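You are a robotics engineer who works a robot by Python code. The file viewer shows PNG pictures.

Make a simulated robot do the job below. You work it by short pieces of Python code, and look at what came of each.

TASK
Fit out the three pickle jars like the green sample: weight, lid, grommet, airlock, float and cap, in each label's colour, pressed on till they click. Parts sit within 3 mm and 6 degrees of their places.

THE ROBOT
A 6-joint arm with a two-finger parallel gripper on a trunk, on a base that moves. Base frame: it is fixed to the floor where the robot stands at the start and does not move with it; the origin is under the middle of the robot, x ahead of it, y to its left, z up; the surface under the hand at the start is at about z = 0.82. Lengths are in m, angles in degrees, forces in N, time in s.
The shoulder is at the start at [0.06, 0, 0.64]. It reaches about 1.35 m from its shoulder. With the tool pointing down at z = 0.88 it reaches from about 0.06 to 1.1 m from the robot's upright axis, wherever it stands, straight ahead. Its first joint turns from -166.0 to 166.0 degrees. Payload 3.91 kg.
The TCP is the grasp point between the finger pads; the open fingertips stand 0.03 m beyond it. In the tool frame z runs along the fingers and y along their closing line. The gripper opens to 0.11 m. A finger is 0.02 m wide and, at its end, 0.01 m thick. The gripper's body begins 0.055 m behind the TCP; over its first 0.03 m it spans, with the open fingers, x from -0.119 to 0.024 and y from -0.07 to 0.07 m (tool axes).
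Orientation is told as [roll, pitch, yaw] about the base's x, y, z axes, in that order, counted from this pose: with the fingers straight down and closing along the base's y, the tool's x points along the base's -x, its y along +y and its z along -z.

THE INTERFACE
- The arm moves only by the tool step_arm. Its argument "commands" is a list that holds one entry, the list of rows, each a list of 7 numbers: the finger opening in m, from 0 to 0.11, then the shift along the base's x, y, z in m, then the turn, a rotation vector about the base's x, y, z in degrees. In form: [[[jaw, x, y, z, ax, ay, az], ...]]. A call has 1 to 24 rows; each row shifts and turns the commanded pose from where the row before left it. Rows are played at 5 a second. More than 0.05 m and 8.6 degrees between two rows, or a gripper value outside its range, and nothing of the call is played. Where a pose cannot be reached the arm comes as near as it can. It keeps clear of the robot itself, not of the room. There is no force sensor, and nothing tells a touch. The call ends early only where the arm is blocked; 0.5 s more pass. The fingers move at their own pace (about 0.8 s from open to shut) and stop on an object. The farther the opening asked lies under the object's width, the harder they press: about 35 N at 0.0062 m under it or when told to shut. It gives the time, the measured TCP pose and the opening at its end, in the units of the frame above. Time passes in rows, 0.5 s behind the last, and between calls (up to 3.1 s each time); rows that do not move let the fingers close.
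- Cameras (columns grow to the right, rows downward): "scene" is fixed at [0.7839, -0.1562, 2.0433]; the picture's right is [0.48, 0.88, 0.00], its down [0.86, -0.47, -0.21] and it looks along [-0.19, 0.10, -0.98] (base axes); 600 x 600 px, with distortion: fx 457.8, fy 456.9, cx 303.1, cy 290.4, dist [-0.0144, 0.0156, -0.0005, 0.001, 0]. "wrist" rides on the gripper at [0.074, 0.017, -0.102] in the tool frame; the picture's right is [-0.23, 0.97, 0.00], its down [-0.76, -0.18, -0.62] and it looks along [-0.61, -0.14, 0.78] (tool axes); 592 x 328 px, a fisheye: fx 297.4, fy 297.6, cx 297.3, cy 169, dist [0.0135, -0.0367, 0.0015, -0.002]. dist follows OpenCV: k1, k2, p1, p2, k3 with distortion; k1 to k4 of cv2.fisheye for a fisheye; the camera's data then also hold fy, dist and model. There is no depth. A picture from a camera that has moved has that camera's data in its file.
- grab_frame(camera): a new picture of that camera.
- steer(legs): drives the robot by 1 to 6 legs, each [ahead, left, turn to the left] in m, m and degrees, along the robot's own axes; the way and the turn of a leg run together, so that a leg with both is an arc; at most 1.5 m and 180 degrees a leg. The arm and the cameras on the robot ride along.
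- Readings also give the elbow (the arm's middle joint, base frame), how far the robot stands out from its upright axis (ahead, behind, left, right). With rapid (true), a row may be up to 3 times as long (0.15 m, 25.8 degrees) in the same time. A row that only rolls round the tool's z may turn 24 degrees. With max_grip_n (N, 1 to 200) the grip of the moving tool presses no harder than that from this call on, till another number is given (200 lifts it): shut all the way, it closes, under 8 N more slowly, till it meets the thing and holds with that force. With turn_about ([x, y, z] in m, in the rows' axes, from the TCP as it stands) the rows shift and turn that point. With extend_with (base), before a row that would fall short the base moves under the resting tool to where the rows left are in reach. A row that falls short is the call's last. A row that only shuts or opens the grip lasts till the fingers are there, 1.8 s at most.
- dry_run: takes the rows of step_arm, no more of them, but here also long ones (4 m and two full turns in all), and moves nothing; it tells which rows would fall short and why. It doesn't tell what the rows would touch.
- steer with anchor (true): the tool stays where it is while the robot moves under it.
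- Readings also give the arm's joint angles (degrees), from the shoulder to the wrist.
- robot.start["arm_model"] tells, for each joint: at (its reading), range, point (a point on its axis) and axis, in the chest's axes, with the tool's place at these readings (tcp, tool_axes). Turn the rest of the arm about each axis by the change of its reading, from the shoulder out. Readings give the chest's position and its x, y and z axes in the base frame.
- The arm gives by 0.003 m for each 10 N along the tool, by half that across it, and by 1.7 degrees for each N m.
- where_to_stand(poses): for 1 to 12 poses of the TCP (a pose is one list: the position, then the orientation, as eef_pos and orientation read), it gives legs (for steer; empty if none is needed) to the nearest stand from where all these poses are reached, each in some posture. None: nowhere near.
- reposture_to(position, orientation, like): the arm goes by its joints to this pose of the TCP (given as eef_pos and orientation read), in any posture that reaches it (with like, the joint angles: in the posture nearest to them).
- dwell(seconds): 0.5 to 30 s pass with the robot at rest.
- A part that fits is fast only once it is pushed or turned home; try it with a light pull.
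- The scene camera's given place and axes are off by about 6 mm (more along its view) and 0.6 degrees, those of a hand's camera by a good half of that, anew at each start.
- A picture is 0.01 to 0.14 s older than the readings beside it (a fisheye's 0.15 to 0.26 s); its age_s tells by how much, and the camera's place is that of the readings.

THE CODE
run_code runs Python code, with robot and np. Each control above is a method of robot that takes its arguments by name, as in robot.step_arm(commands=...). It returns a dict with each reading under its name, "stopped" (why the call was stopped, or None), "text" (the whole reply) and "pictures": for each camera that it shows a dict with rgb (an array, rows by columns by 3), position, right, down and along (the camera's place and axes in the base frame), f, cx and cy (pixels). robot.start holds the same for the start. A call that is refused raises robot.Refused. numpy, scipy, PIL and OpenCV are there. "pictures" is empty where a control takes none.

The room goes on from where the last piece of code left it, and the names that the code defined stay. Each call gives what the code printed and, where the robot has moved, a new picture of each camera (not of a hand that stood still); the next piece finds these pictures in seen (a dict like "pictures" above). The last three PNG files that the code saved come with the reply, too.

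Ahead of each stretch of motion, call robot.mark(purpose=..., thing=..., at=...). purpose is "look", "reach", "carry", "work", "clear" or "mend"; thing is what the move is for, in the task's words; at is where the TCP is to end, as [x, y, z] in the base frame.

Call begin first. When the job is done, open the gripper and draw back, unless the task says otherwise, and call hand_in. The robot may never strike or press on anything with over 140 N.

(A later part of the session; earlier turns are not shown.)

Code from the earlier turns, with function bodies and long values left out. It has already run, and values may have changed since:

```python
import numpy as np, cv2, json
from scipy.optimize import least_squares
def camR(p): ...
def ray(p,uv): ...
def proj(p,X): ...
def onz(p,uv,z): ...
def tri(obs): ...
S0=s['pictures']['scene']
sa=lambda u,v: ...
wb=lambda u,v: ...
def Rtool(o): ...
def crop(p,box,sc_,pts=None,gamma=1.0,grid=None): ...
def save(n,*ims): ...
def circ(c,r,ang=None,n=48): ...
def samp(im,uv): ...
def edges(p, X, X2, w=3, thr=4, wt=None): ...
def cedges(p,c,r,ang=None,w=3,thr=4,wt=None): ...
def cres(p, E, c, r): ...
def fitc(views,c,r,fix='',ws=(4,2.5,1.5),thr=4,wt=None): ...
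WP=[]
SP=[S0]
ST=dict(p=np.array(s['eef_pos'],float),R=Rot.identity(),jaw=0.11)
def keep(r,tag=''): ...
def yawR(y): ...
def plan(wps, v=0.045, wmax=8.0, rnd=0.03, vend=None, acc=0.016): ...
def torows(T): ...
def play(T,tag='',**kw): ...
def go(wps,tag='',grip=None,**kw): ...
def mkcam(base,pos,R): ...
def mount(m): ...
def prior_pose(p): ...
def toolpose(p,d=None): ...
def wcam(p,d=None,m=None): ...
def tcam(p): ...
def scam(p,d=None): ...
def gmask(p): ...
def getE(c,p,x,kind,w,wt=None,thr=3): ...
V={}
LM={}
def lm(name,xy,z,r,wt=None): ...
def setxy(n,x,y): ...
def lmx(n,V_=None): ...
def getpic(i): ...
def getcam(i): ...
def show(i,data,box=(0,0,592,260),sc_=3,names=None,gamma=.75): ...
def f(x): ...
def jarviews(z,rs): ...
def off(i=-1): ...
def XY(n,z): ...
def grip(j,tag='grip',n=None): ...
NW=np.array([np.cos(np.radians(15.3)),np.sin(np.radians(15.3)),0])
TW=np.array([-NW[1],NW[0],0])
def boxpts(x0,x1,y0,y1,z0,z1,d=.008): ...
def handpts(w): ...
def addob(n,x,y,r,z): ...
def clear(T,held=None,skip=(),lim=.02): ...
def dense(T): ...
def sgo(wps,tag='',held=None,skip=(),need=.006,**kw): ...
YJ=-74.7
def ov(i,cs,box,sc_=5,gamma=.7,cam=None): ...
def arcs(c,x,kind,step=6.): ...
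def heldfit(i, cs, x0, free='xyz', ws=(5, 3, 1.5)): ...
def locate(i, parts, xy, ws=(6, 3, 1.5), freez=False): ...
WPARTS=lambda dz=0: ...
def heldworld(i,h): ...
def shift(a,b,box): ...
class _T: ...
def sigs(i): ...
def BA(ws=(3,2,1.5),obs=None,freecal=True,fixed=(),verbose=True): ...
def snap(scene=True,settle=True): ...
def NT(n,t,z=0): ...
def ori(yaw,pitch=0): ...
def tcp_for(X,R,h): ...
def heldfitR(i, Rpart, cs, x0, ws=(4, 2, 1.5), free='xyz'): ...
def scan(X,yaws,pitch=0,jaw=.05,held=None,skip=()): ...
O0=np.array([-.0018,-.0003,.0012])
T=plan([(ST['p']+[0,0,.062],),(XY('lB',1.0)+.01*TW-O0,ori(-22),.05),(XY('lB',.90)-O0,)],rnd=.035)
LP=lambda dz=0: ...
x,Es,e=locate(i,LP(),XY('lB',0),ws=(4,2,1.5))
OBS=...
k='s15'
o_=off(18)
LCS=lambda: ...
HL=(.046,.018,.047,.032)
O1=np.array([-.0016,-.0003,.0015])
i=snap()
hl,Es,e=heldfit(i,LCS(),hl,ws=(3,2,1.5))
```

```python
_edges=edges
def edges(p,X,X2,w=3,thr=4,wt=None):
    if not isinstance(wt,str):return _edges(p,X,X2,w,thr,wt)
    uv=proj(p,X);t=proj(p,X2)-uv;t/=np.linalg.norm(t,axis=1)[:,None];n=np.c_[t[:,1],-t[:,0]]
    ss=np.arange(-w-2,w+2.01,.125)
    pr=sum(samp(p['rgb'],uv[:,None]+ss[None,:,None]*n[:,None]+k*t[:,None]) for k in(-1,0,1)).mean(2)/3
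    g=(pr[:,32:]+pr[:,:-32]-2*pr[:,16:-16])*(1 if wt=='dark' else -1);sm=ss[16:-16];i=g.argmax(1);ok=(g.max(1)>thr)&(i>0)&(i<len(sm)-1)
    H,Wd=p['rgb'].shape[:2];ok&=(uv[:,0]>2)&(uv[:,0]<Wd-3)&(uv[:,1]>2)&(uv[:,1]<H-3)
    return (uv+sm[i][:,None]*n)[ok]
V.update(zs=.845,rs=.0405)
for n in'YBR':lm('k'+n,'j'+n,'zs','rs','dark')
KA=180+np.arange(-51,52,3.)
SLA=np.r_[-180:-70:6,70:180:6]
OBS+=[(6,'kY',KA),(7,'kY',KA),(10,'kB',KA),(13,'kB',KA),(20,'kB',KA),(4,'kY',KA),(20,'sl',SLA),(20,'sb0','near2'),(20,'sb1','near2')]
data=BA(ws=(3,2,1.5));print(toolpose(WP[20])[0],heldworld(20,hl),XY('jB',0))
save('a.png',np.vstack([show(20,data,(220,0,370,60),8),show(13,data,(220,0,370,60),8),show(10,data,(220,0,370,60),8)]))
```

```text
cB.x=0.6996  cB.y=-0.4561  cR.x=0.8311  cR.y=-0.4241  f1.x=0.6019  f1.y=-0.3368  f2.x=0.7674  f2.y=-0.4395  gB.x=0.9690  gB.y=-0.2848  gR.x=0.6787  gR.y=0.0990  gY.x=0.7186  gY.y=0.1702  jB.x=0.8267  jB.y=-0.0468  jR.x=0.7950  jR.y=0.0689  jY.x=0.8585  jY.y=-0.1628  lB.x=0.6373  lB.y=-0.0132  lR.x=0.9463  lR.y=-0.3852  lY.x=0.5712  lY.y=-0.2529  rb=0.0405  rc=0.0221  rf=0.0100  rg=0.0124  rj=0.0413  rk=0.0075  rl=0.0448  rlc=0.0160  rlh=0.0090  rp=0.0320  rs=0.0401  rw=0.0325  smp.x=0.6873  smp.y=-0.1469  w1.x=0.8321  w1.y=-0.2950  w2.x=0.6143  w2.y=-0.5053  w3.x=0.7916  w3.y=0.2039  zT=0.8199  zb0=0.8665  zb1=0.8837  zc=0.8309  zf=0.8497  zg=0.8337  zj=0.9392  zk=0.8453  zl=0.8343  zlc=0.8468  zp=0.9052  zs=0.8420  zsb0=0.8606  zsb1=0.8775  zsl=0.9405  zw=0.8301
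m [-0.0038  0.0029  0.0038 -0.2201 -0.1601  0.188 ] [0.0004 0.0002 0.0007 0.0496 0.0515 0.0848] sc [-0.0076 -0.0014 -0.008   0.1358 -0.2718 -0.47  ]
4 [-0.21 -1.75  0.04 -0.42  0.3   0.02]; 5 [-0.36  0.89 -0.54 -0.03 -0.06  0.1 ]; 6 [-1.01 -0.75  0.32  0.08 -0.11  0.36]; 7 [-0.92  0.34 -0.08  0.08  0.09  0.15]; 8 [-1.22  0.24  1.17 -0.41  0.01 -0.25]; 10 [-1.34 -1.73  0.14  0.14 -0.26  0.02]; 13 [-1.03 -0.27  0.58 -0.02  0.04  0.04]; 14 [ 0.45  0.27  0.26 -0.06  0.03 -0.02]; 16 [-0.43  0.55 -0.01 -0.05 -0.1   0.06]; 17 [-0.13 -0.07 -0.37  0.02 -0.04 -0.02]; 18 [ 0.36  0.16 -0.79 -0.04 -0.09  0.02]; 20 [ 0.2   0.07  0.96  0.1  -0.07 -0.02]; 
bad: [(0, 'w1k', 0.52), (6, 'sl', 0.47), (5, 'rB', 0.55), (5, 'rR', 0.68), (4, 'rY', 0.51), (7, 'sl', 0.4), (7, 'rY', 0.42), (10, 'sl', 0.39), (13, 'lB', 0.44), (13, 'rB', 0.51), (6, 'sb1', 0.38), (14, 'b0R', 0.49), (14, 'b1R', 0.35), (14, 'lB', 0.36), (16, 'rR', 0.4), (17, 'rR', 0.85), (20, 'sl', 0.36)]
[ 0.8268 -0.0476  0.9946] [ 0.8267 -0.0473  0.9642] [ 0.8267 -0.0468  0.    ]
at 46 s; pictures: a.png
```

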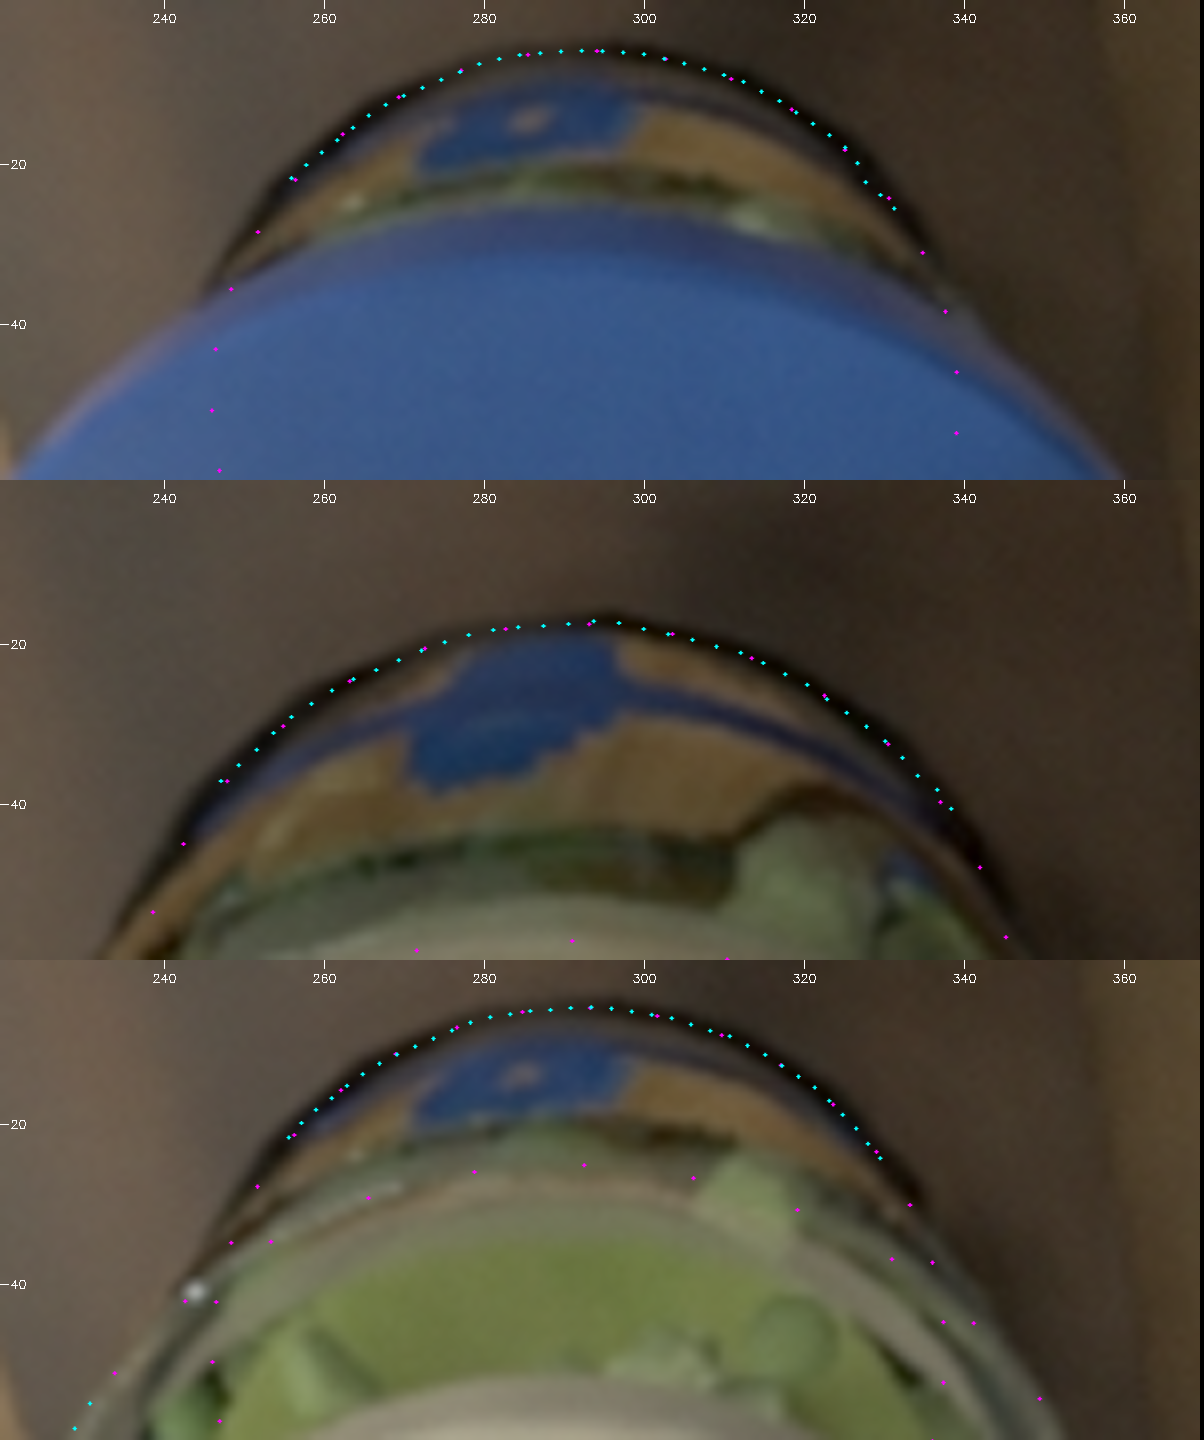

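```python
robot.mark(purpose='work',thing='blue lid',at=list(XY('jB',.977)))
d=XY('jB',.9463)-heldworld(20,hl);print(d)
P0=ST['p']+d
go([(P0+[0,0,.012],),(P0+[0,0,-.004],)],'lB seat',v=.008,acc=.004,vend=.003);i=snap(False)
def refine(i,obs,ws=(3,2,1.5)):
    p=WP[i];d=p.get('d',np.zeros(6)).copy();sg=sigs(i)*1.2
    for w in ws:
        c=wcam(p,d);D=[(n,getE(c,p,lmx(n),k,w,LM[n]['wt'])) for n,k in obs];D=[q for q in D if len(q[1])>3]
        def f(y):
            c=wcam(p,y);rr=[]
            for n,E in D:
                r_=cres(c,E,lmx(n)[:3],lmx(n)[3]);rr.append(np.sign(r_)*.5*np.sqrt(np.log1p((r_/.5)**2))/(LM[n].get('sig',.25)*np.sqrt(max(len(E)/8,1))))
            return np.r_[np.concatenate(rr),y/sg]
        d=least_squares(f,d,x_scale=sg).x
    p['d']=d;return np.round(d*[1e3,1e3,1e3,1,1,1],2)
SMP=[('sl',SLA),('sb0','near2'),('sb1','near2')]
print(refine(i,[('kB',KA)]+SMP));h,Es,e=heldfit(i,LCS(),hl,ws=(3,2,1.5));print(h,e,heldworld(i,h),off(i))
save('a.png',ov(i,[[*heldworld(i,h),V['rl']],lmx('kB')],(130,0,450,230)))
```

```text
[ 0.      0.0004 -0.0179]
[20] lB seat t=47.6 rows=5 pos=[ 0.8268 -0.0475  0.9785] dev_mm=[-1.6 -1.3  6.9] ori=[  0.2   0.  -74.5] w=0.0307 j=[3.6, 16.7, 0.0, 79.0, 0.0, 84.0, 71.0] 
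pic 21 s16 tool=[ 0.8263 -0.0481  0.9778] dev_mm=[-2.1 -1.9  6.2] rot=[ 0.07 -0.15  0.16] w=0.0307
[ 0.12  1.17  0.31  0.18 -0.04 -0.02]
[ 0.0002 -0.0001  0.0305] 0.3772783213688514 [ 0.8264 -0.0465  0.9476] [-0.002  -0.0007  0.0065]
at 48 s; pictures: scene, wrist, a.png
```

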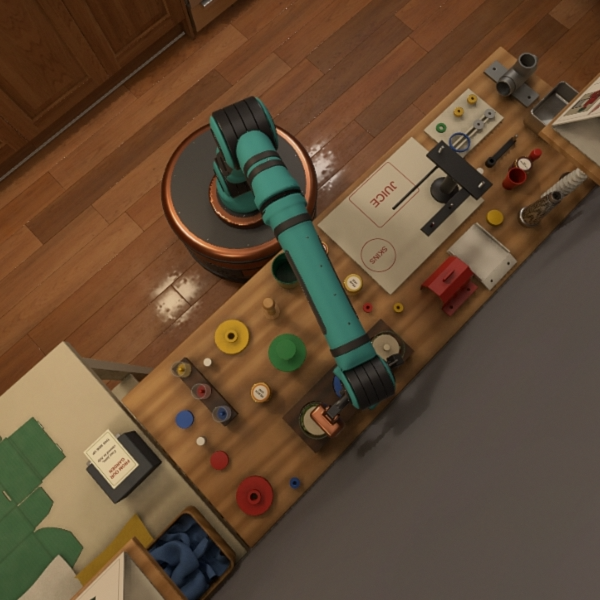

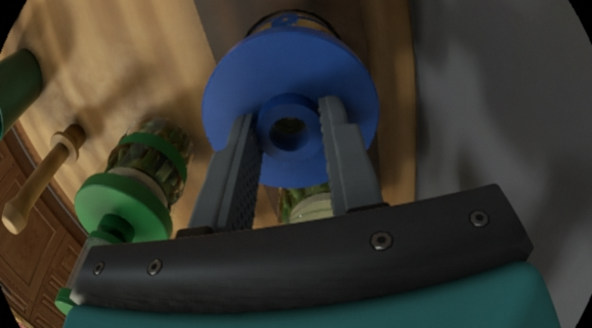

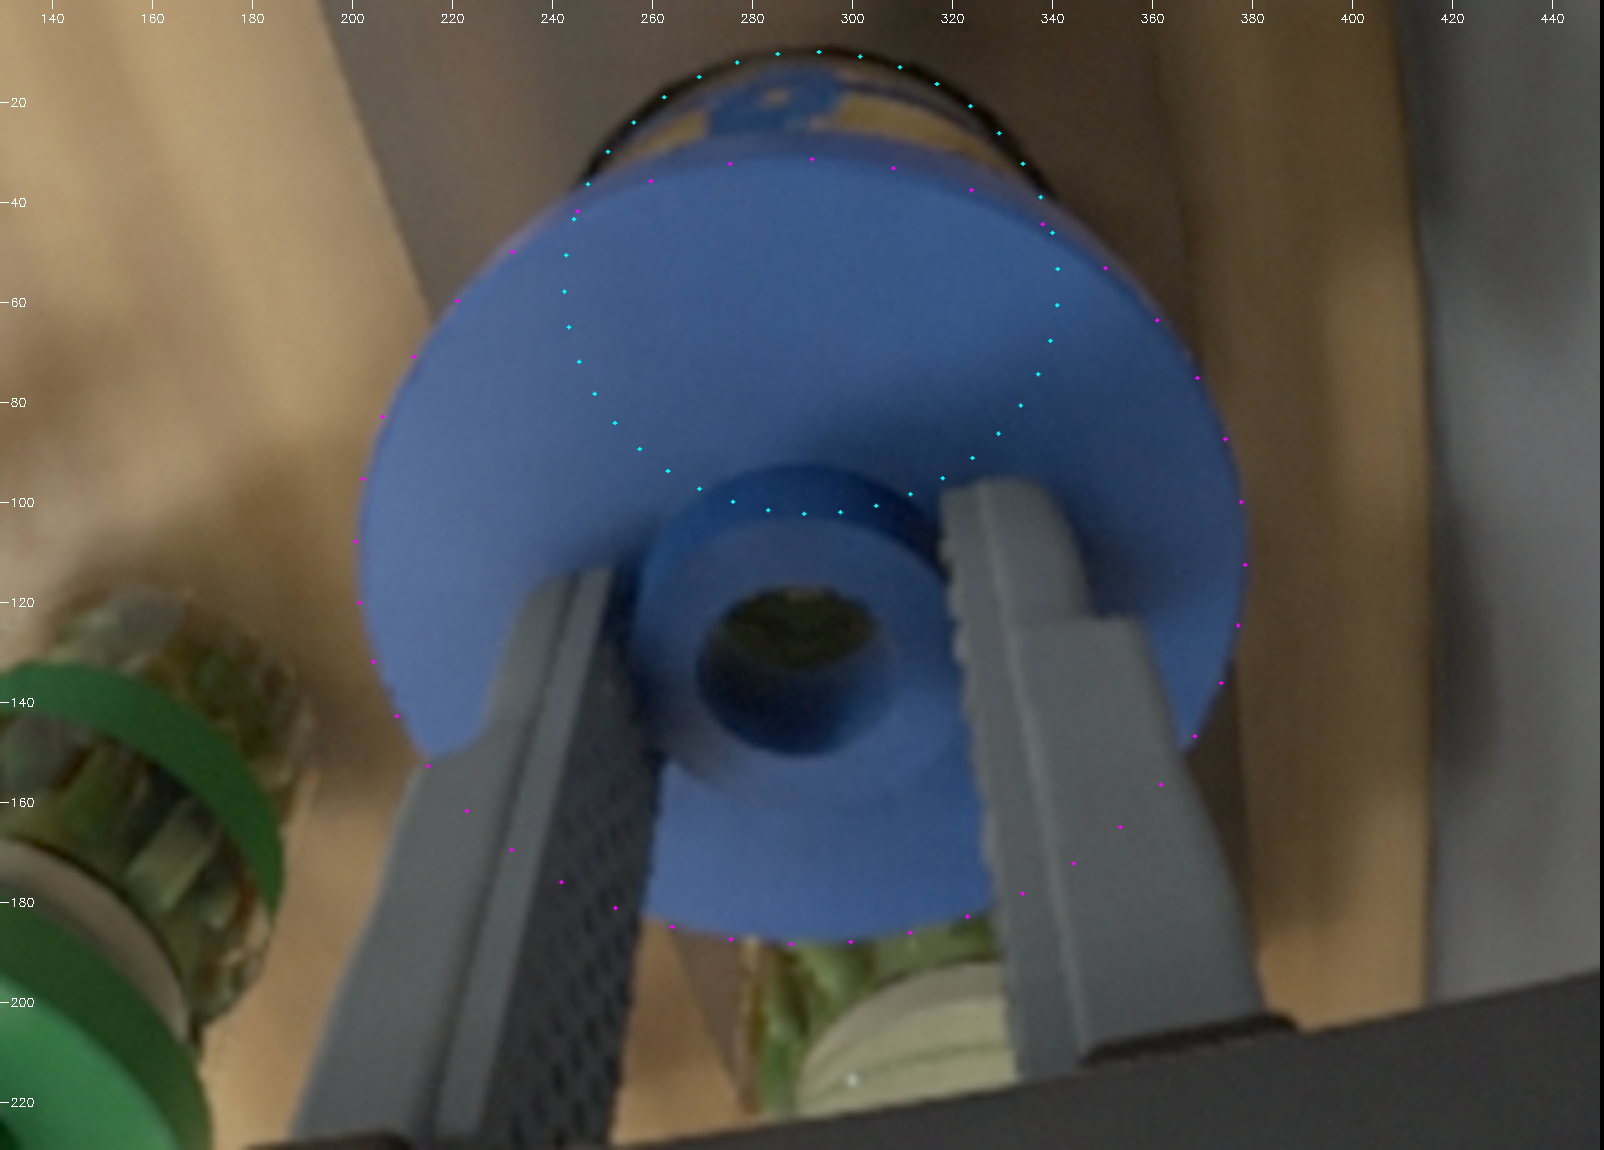

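```python
go([(P0+[0,0,-.011],)],'lB press',v=.004,acc=.004);i=snap(False)
print(refine(i,[('kB',KA)]+SMP));h,Es,e=heldfit(i,LCS(),hl,ws=(3,2,1.5));print(h,e,heldworld(i,h),off(i))
def shifts(a,b,boxes):print(a,b,[(k,shift(WP[a],WP[b],bx)) for k,bx in boxes.items()])
BB=dict(smp=(70,135,190,235),pestle=(5,120,90,235),jarbase=(255,4,330,24),lid=(262,95,318,155))
shifts(i-1,i,BB)
```

```text
[21] lB press t=48.7 rows=2 pos=[ 0.8259 -0.0471  0.9778] dev_mm=[-2.5 -0.9 13.2] ori=[  0.3   0.  -74.5] w=0.0307 j=[3.5, 16.7, 0.0, 79.2, 0.0, 83.8, 71.0] 
pic 22 s16 tool=[ 0.8262 -0.0481  0.9778] dev_mm=[-2.3 -1.9 13.2] rot=[ 0.07 -0.26  0.16] w=0.0307
[ 0.05  1.13  0.23  0.18 -0.03 -0.  ]
[ 0.0002 -0.0001  0.0305] 0.28807943221098026 [ 0.8262 -0.0466  0.9476] [-0.0022 -0.0007  0.0135]
21 22 [('smp', array([-0.13,  0.16])), ('pestle', array([-0.27,  0.28])), ('jarbase', array([-0.16, -0.11])), ('lid', array([ 0.08, -0.01]))]
at 49 s; pictures: scene, wrist
```

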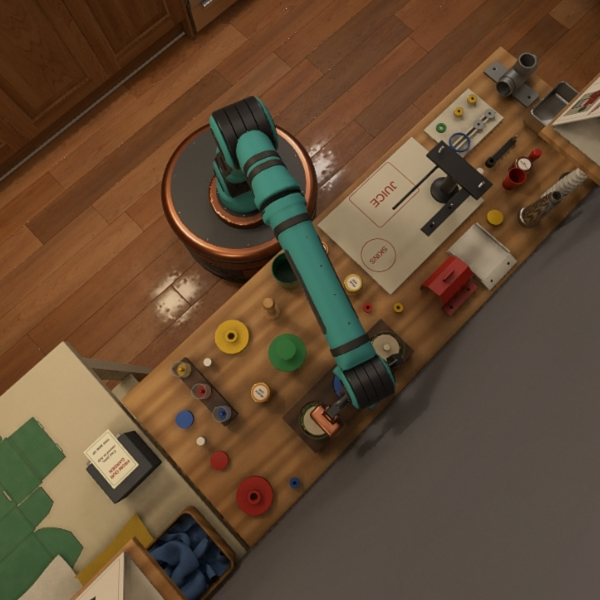

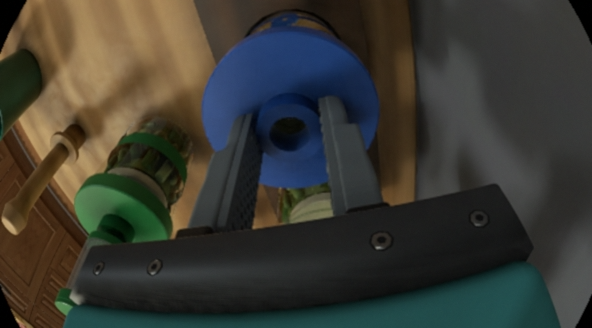

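```python
go([(P0+[0,0,.0013+.0045],)],'lB pull',v=.008,acc=.008);i=snap(False)
print(refine(i,[('kB',KA)]+SMP));h,Es,e=heldfit(i,LCS(),hl,ws=(3,2,1.5));print(h,e,heldworld(i,h),off(i))
shifts(i-1,i,BB)
save('a.png',np.vstack([np.hstack([crop(WP[k],(240,0,345,45),8,None,.6,10) for k in(i-1,i)]),np.hstack([crop(WP[k],(240,105,345,160),8,None,.45,10) for k in(i-1,i)])]))
```

```text
[22] lB pull t=50.3 rows=3 pos=[ 0.8263 -0.0472  0.9796] dev_mm=[-2.1 -1.  -1.8] ori=[ -0.4   0.  -74.5] w=0.0307 j=[3.5, 16.6, 0.0, 78.8, -0.1, 84.6, 71.0] 
pic 23 s16 tool=[ 0.827  -0.0467  0.9806] dev_mm=[-1.4 -0.5 -0.8] rot=[-0.03  0.29  0.18] w=0.0307
[ 0.11  0.46  0.78  0.06 -0.05 -0.03]
[ 0.0002 -0.0002  0.0307] 0.24767157352890565 [ 0.8267 -0.0462  0.9507] [-0.0013 -0.0001  0.    ]
22 23 [('smp', array([ 2.21, -2.92])), ('pestle', array([ 2.32, -2.8 ])), ('jarbase', array([ 0.56, -0.25])), ('lid', array([-0.14, -0.04]))]
at 51 s; pictures: scene, wrist, a.png
```

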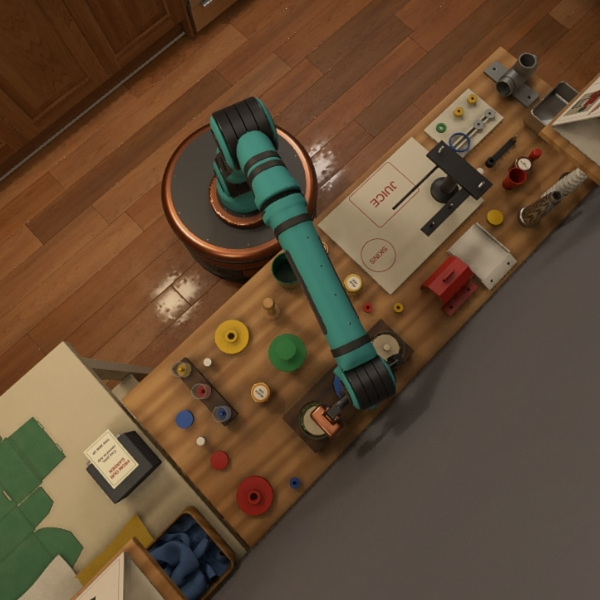

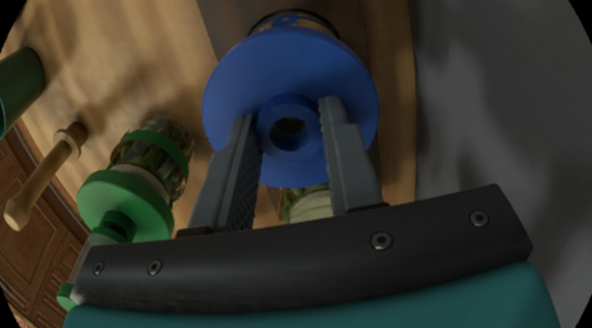

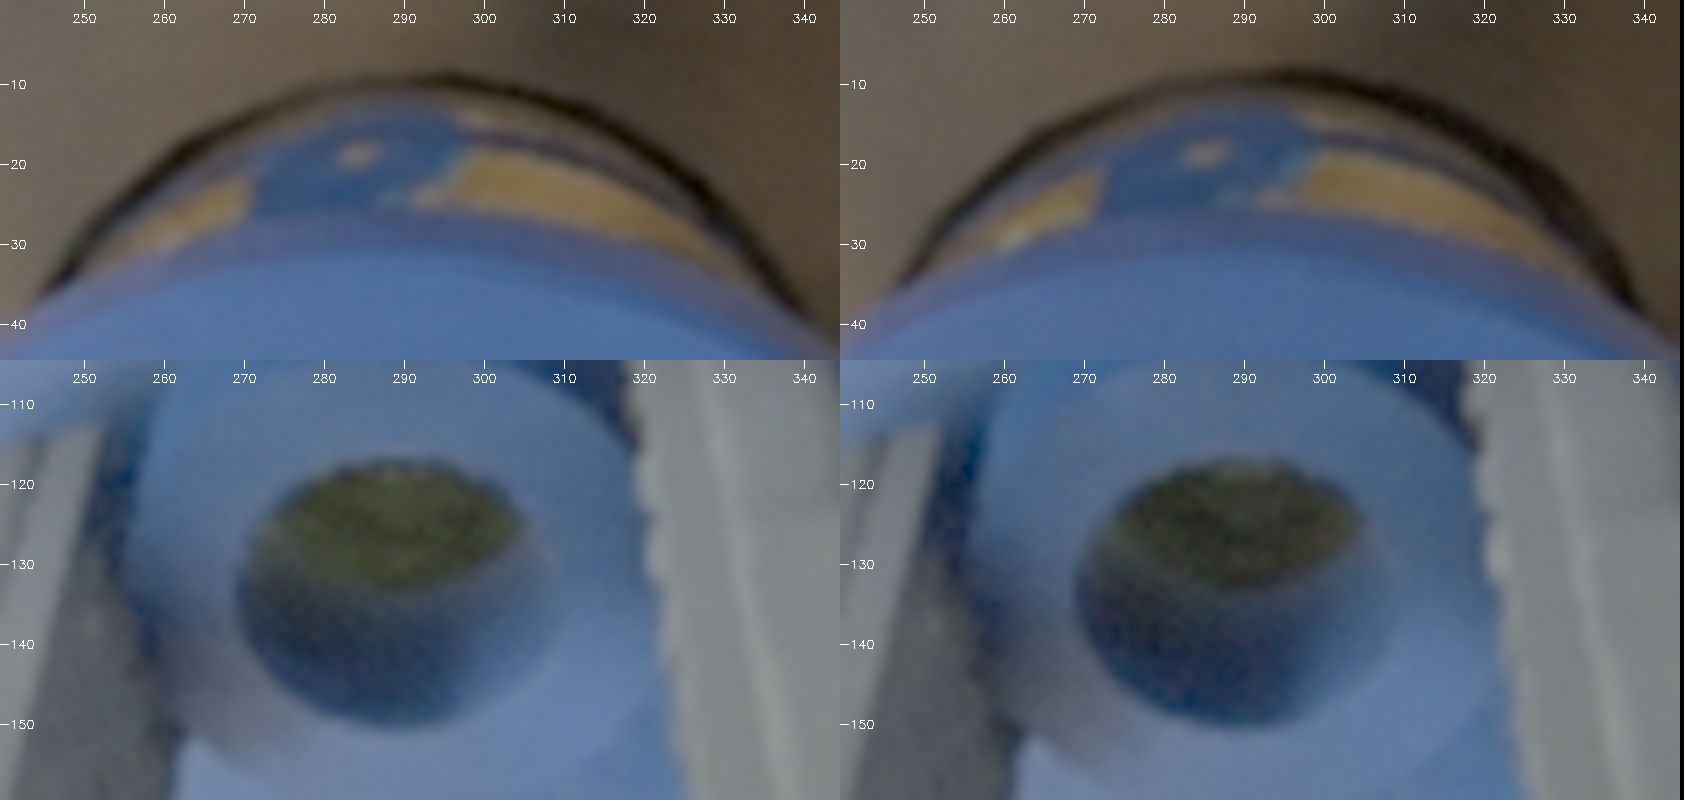

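```python
robot.mark(purpose='clear',thing='blue lid',at=list(XY('jB',1.01)))
play([(P0+[0,0,0],ST['R'],0.),(P0+[0,0,0],ST['R'],0.),(P0,ST['R'],.05)],'set, open')
addob('jB',V['jB.x'],V['jB.y'],.045,.948);addob('jBc',V['jB.x'],V['jB.y'],.016,.96)
robot.mark(purpose='reach',thing='yellow lid',at=list(XY('lY',.866)))
wps=[(XY('jB',1.07)-O1,),(np.r_[.67,-.20,1.095],ori(-55)),(XY('lY',1.05)-O0,ori(-42)),(XY('lY',.90)-O0,)]
sgo(wps,'lY hover',rnd=.05,skip=('jB','jBc'));i=snap()
x,Es,e=locate(i,LP(),XY('lY',0),ws=(4,2,1.5));print(x,e,XY('lY',0),locate(i,LP(),x,ws=(2,1.5),freez=True)[::2])
save('a.png',ov(i,[[*x[:2],V['zl'],V['rl']],[[*x[:2],V['zlc'],V['rlh']],[*x[:2],V['zlc'],V['rlc']]]],(0,0,592,250),3))
k='s%d'%(len(SP)-1);print(locate(k,[(.9475,V['rl'],'far',None),(.96,V['rlh'],'all',None)],XY('jB',0),ws=(2,1.5))[::2],XY('jB',0))
```

```text
[23] set, open t=51.7 rows=3 pos=[ 0.8264 -0.0478  0.9763] dev_mm=[-2.  -1.6  0.7] ori=[ -0.3   0.  -74.5] w=0.0495 j=[3.5, 16.7, 0.0, 79.1, -0.1, 84.2, 71.1] 
clearance {}
[23] lY hover t=55.2 rows=15 pos=[ 0.5713 -0.2546  0.899 ] dev_mm=[-1.7 -2.   0.2] ori=[  0.    0.3 -42. ] w=0.0495 j=[26.6, -1.2, 0.0, 109.5, 0.2, 71.8, 15.3] 
pic 24 s17 tool=[ 0.5708 -0.254   0.899 ] dev_mm=[-2.3 -1.3  0.2] rot=[0.2  0.13 0.01] w=0.0495
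[ 0.5715 -0.2538  0.    ] 0.35 [ 0.5712 -0.2529  0.    ] (array([ 0.5712, -0.2531,  0.0016]), 0.22)
(array([ 0.8252, -0.0474,  0.    ]), 0.12) [ 0.8267 -0.0468  0.    ]
at 56 s; pictures: scene, wrist, a.png
```

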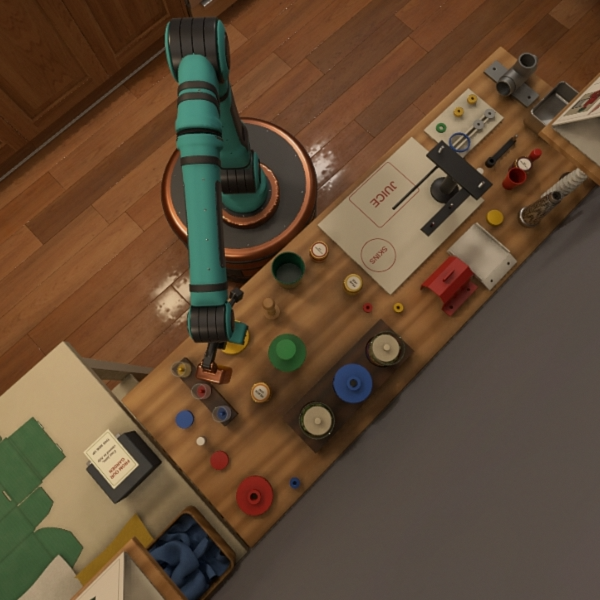

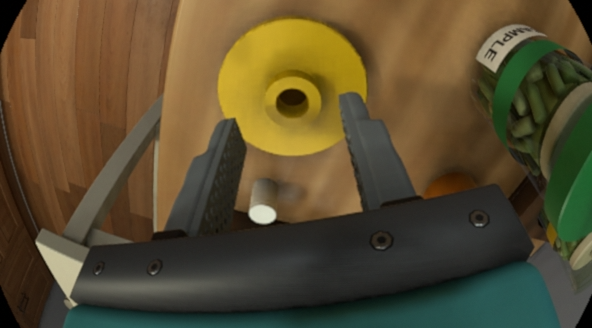

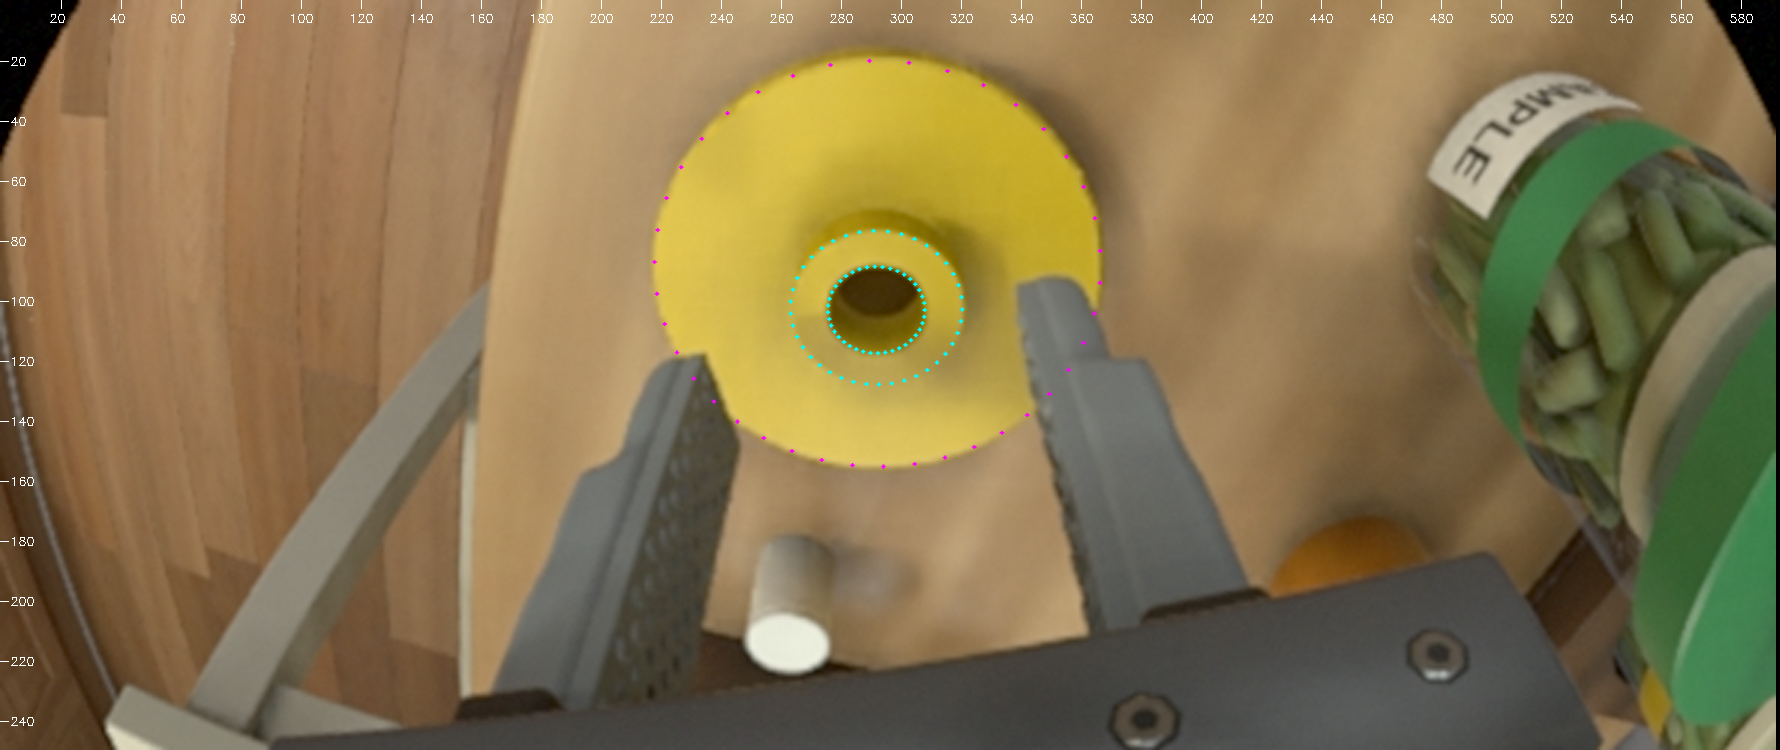

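```python
setxy('lY',*x[:2])
OBS+=[(24,'lY','far'),(24,'lhY','all'),(24,'lcY','near'),(24,'f1','all'),(24,'sb0','near2'),(24,'sb1','near2')]
data=BA(ws=(3,2,1.5),verbose=False);o_=off(24);print(o_,XY('lY',0))
sgo([(XY('lY',.866)-o_,)],'lY down',vend=.008);grip(0.0);i=snap(False)
hl,Es,e=heldfit(i,LCS(),(0,0,.031),ws=(3,2,1.5));print('held',hl,e)
robot.mark(purpose='carry',thing='yellow lid',at=list(XY('jY',.978)))
O1=np.array([-.0017,-.0008,.001])
sgo([(XY('lY',.98)-o_,),(np.r_[.73,-.27,1.012],ori(-62)),(XY('jY',1.012)-O1,ori(YJ)),(XY('jY',.995)-O1,)],'lY over jar',held=HL,rnd=.05,vend=.006,need=.005);i=snap()
print(refine(i,[('kY',KA)]+SMP+[('gB','far'),('f1','all')]));hl,Es,e=heldfit(i,LCS(),hl,ws=(3,2,1.5));print('held',hl,e,heldworld(i,hl),XY('jY',0),off(i))
save('a.png',ov(i,[[*heldworld(i,hl),V['rl']],[lmx(n) for n in('kY','sl','gB','f1','sb0')]],(0,0,450,230),4))
```

```text
[-0.0023 -0.001  -0.0006] [ 0.5715 -0.2531  0.    ]
clearance {('bracket', 'aR'): (0.0161, 5)}
[24] lY down t=56.9 rows=3 pos=[ 0.5716 -0.2535  0.8663] dev_mm=[-2.2 -1.4 -0.3] ori=[  0.    0.3 -42. ] w=0.0495 j=[26.5, -0.3, 0.0, 112.0, 0.2, 68.4, 15.4] 
[24] grip t=57.8 rows=1 pos=[ 0.5717 -0.2535  0.8679] dev_mm=[-2.1 -1.4  1.3] ori=[  0.2   0.  -41.9] w=0.0307 j=[26.5, -0.4, 0.0, 112.0, 0.2, 68.2, 15.4] 
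pic 25 s17 tool=[ 0.572  -0.2535  0.8677] dev_mm=[-1.8 -1.5  1.1] rot=[ 0.18 -0.07 -0.02] w=0.0307
held [ 0.0006 -0.0001  0.0319] 0.2501895244357576
clearance {('held', 'jY'): (0.0075, 25)}
[25] lY over jar t=61.4 rows=13 pos=[ 0.8579 -0.1647  0.995 ] dev_mm=[-2.4 -2.7  1. ] ori=[ -0.2   0.2 -74.7] w=0.0306 j=[11.7, 21.7, 0.0, 70.0, 0.0, 88.4, 63.0] 
pic 26 s18 tool=[ 0.8582 -0.1651  0.9952] dev_mm=[-2.  -3.   1.2] rot=[0.13 0.3  0.03] w=0.0306
[-0.74  0.78 -0.19 -0.03 -0.06 -0.02]
held [0.0008 0.0001 0.0317] 0.28297540214434036 [ 0.8572 -0.1634  0.9633] [ 0.8586 -0.1628  0.    ] [-0.0028 -0.0023  0.001 ]
at 62 s; pictures: scene, wrist, a.png
```

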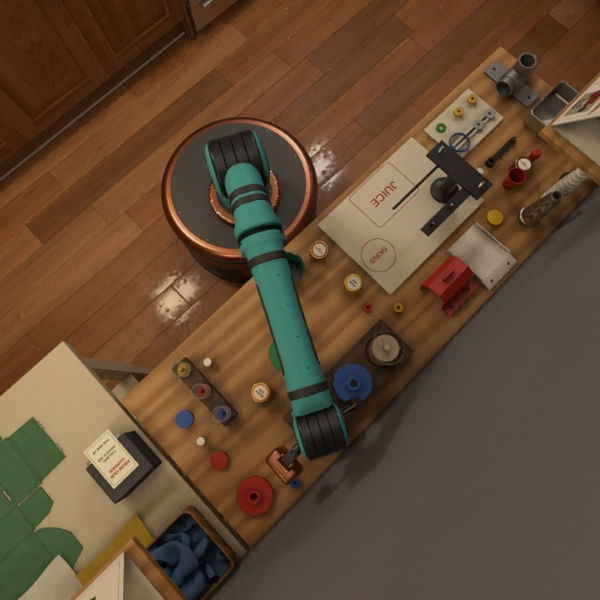

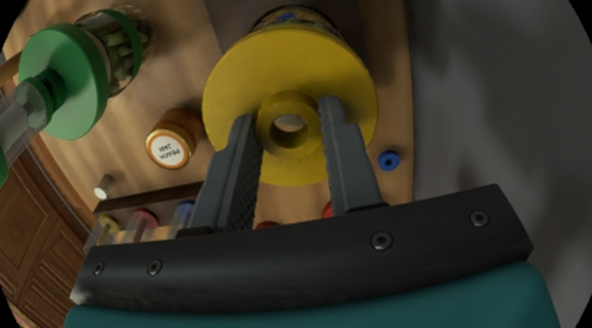

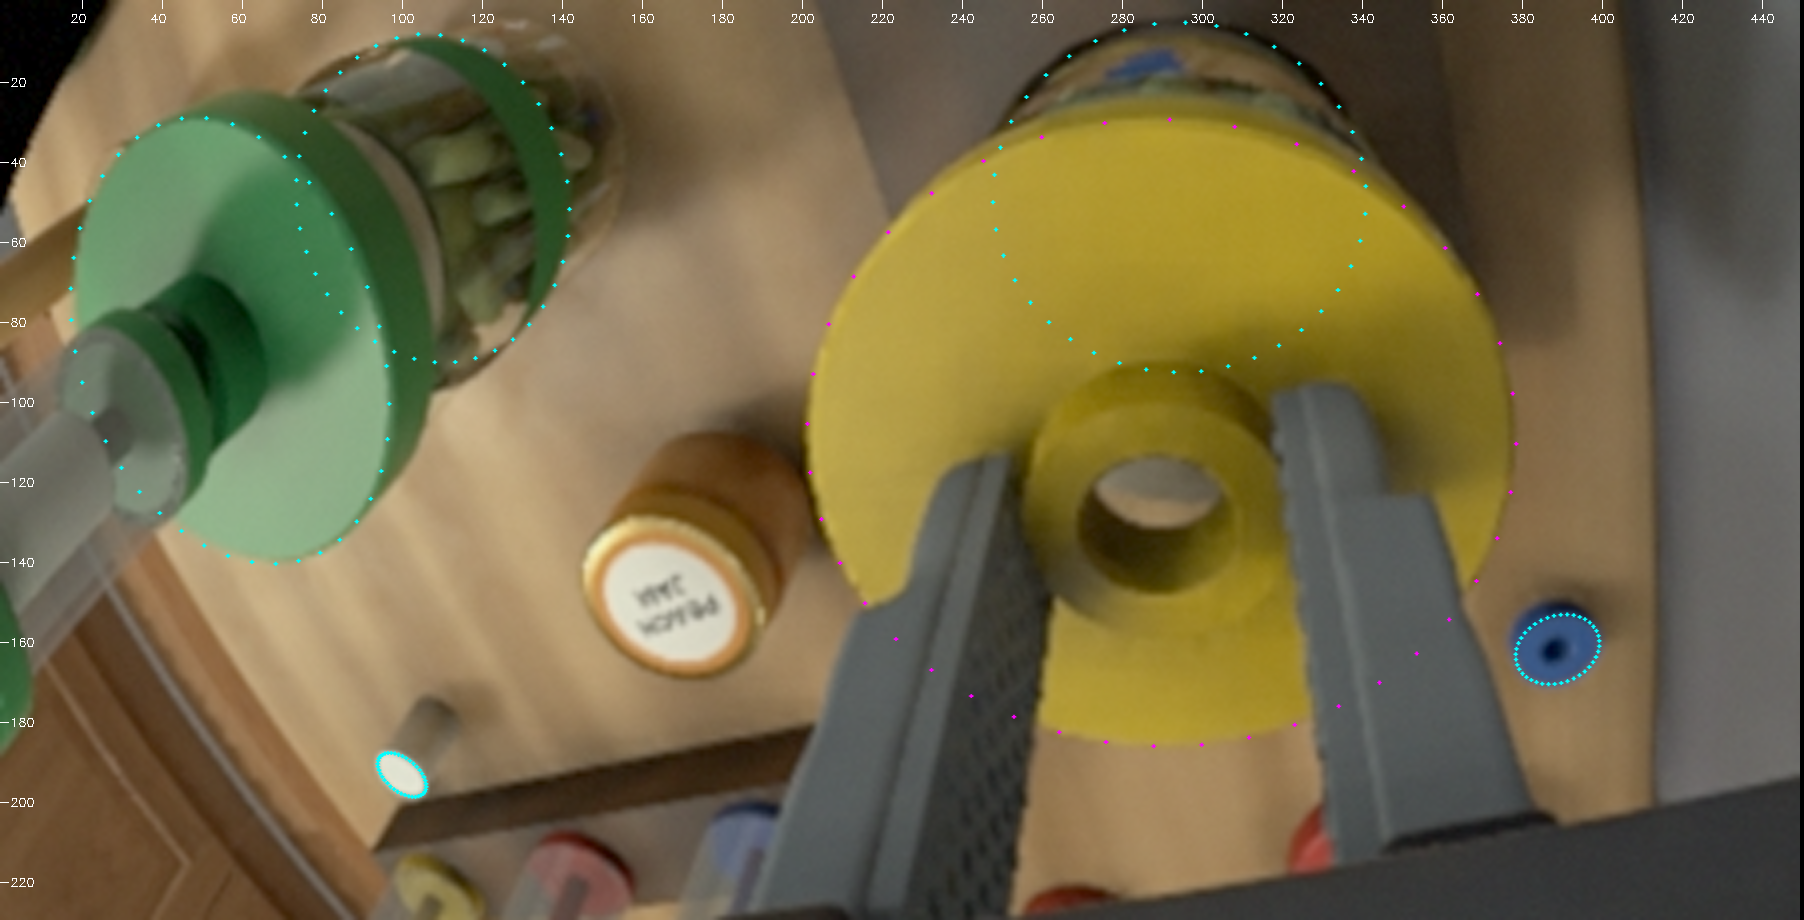

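```python
def lidon(n,i,hl,obs,name):
    global P0
    robot.mark(purpose='work',thing=name,at=list(XY('j'+n,.978)))
    d=XY('j'+n,.9476)-heldworld(i,hl);P0=ST['p']+d;zt=toolpose(WP[i])[0][2]+d[2];print(d,zt)
    r=go([(P0+[0,0,.011],),(P0+[0,0,-.004],)],'seat',v=.008,acc=.004,vend=.003)
    if r['eef_pos'][2]>zt+.004:print('not down');return None
    go([(P0+[0,0,-.011],)],'press',v=.004,acc=.004);a=snap(False)
    print(refine(a,obs));h,Es,e=heldfit(a,LCS(),hl,ws=(3,2,1.5));print(h,e,heldworld(a,h),off(a))
    go([(P0+[0,0,.0045],)],'pull',v=.008,acc=.008);b=snap(False)
    print(refine(b,obs));h,Es,e=heldfit(b,LCS(),hl,ws=(3,2,1.5));print(h,e,heldworld(b,h),off(b))
    save('a.png',np.vstack([np.hstack([crop(WP[k],(240,0,345,45),8,None,.6,10) for k in(a,b)]),np.hstack([crop(WP[k],(240,100,345,155),8,None,.45,10) for k in(a,b)])]))
    return b
lidon('Y',i,hl,[('kY',KA)]+SMP+[('gB','far'),('f1','all')],'yellow lid')
```

```text
[ 0.0013  0.0006 -0.0157] 0.9792948088006639
[26] seat t=63.0 rows=4 pos=[ 0.8592 -0.1624  0.9799] dev_mm=[-2.4 -1.   5.6] ori=[  0.1   0.  -74.7] w=0.0306 j=[11.6, 21.6, 0.0, 71.7, 0.1, 86.3, 63.1] 
[26] press t=63.6 rows=2 pos=[ 0.8594 -0.1627  0.9782] dev_mm=[-2.2 -1.3 10.9] ori=[  0.1  -0.2 -74.8] w=0.0306 j=[11.5, 21.7, 0.0, 71.8, -0.1, 86.1, 63.2] 
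pic 27 s18 tool=[ 0.8588 -0.1629  0.9789] dev_mm=[-2.8 -1.5 11.6] rot=[-0.16 -0.13 -0.09] w=0.0306
[-0.38 -0.02 -0.14  0.04 -0.06  0.06]
[ 0.001  -0.      0.0318] 0.29791119649671777 [ 0.8582 -0.1621  0.947 ] [-0.0032 -0.0015  0.0114]
[27] pull t=65.0 rows=2 pos=[ 0.8599 -0.1625  0.98  ] dev_mm=[-1.7 -1.1 -2.8] ori=[ -0.1  -0.1 -74.7] w=0.0306 j=[11.5, 21.6, 0.0, 71.5, -0.1, 86.6, 63.1] 
pic 28 s18 tool=[ 0.8609 -0.163   0.9811] dev_mm=[-0.7 -1.5 -1.8] rot=[-0.07  0.04  0.01] w=0.0306
[-1.35 -0.09 -0.07 -0.01 -0.09  0.07]
[ 0.001  -0.      0.0317] 0.31509183268968743 [ 0.8593 -0.1622  0.9493] [-0.002  -0.0016 -0.0018]
at 66 s; pictures: scene, wrist, a.png
```

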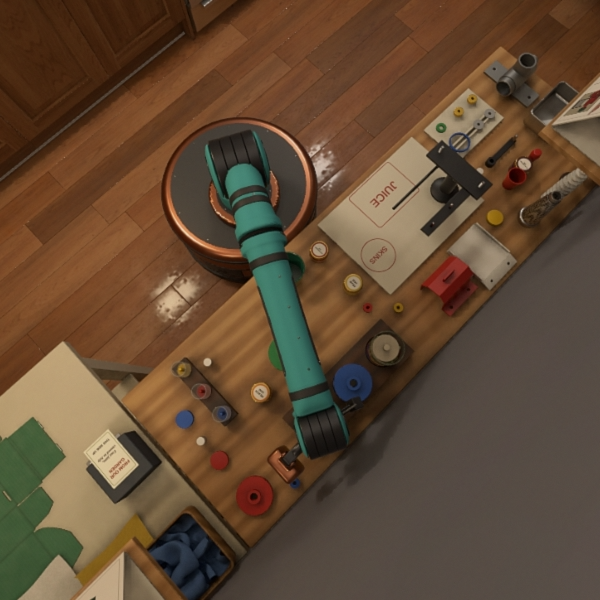

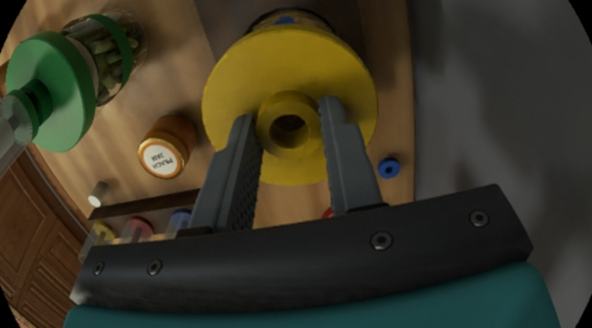

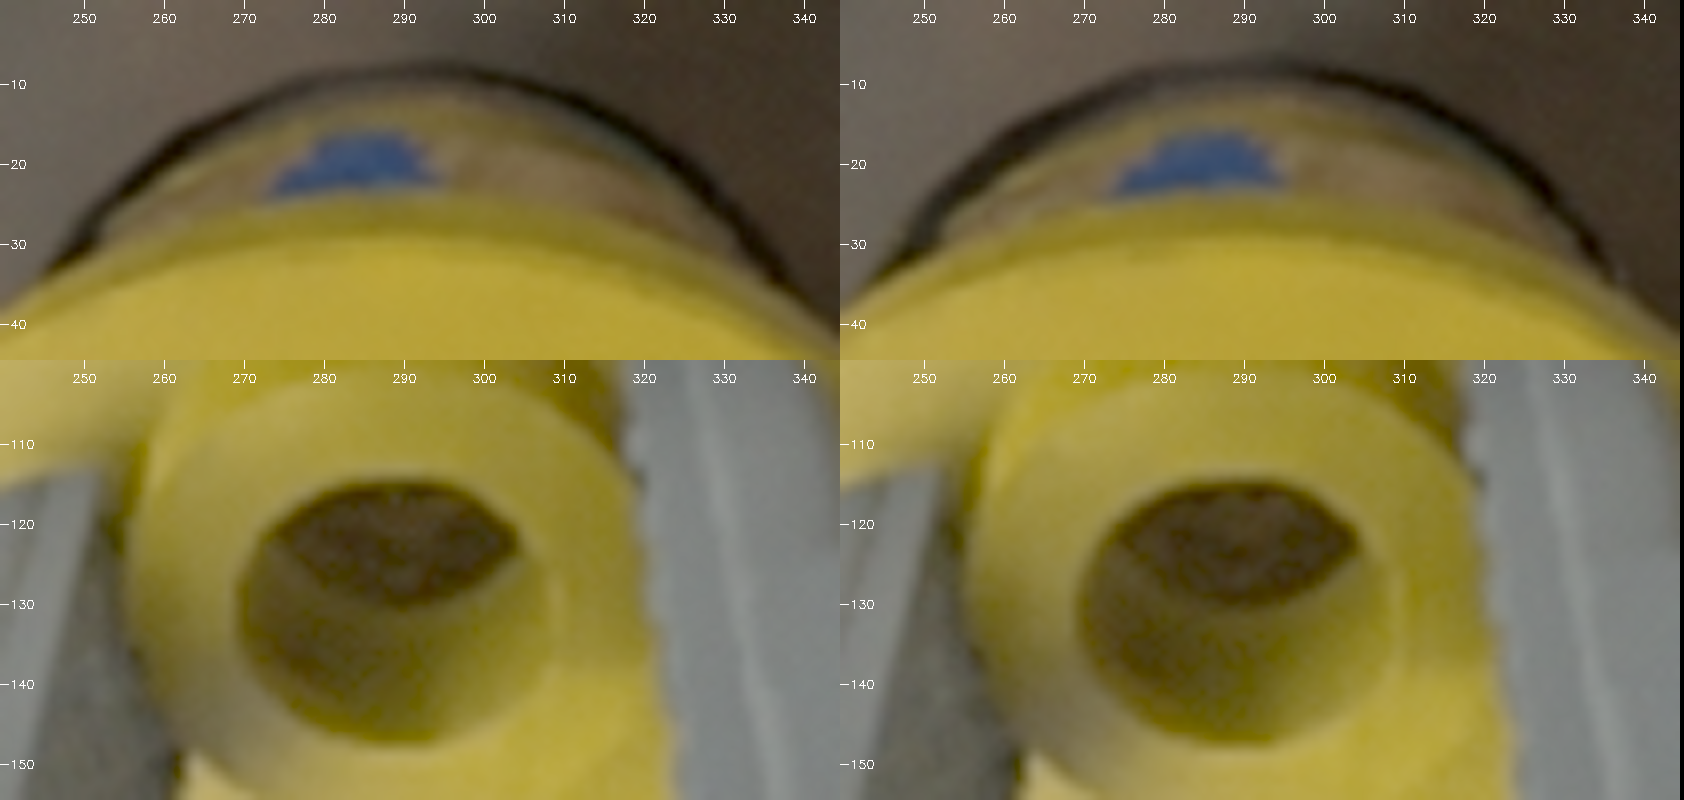

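```python
c=getcam('s0')
for z in(1.0,1.1,1.2,1.3,1.4,1.5):
    X=onz(c,[(133,539),(540,133),(599,183)],z);print(z,np.round(X@NW,3),np.round(X@TW,3))
save('a.png',crop(S0,(40,480,280,600),6,None,.6,10))
save('b.png',crop(WP[0],(0,170,200,328),5,None,.6,10),crop(WP[1],(0,100,200,300),4.5,None,.6,10))
```

```text
1.0 [0.683 0.68  0.867] [-0.823  0.507  0.505]
1.1 [0.686 0.683 0.852] [-0.778  0.424  0.422]
1.2 [0.688 0.685 0.837] [-0.733  0.34   0.339]
1.3 [0.69  0.688 0.821] [-0.688  0.257  0.255]
1.4 [0.693 0.691 0.806] [-0.643  0.173  0.172]
1.5 [0.695 0.693 0.79 ] [-0.598  0.09   0.089]
at 66 s; pictures: a.png, b.png
```

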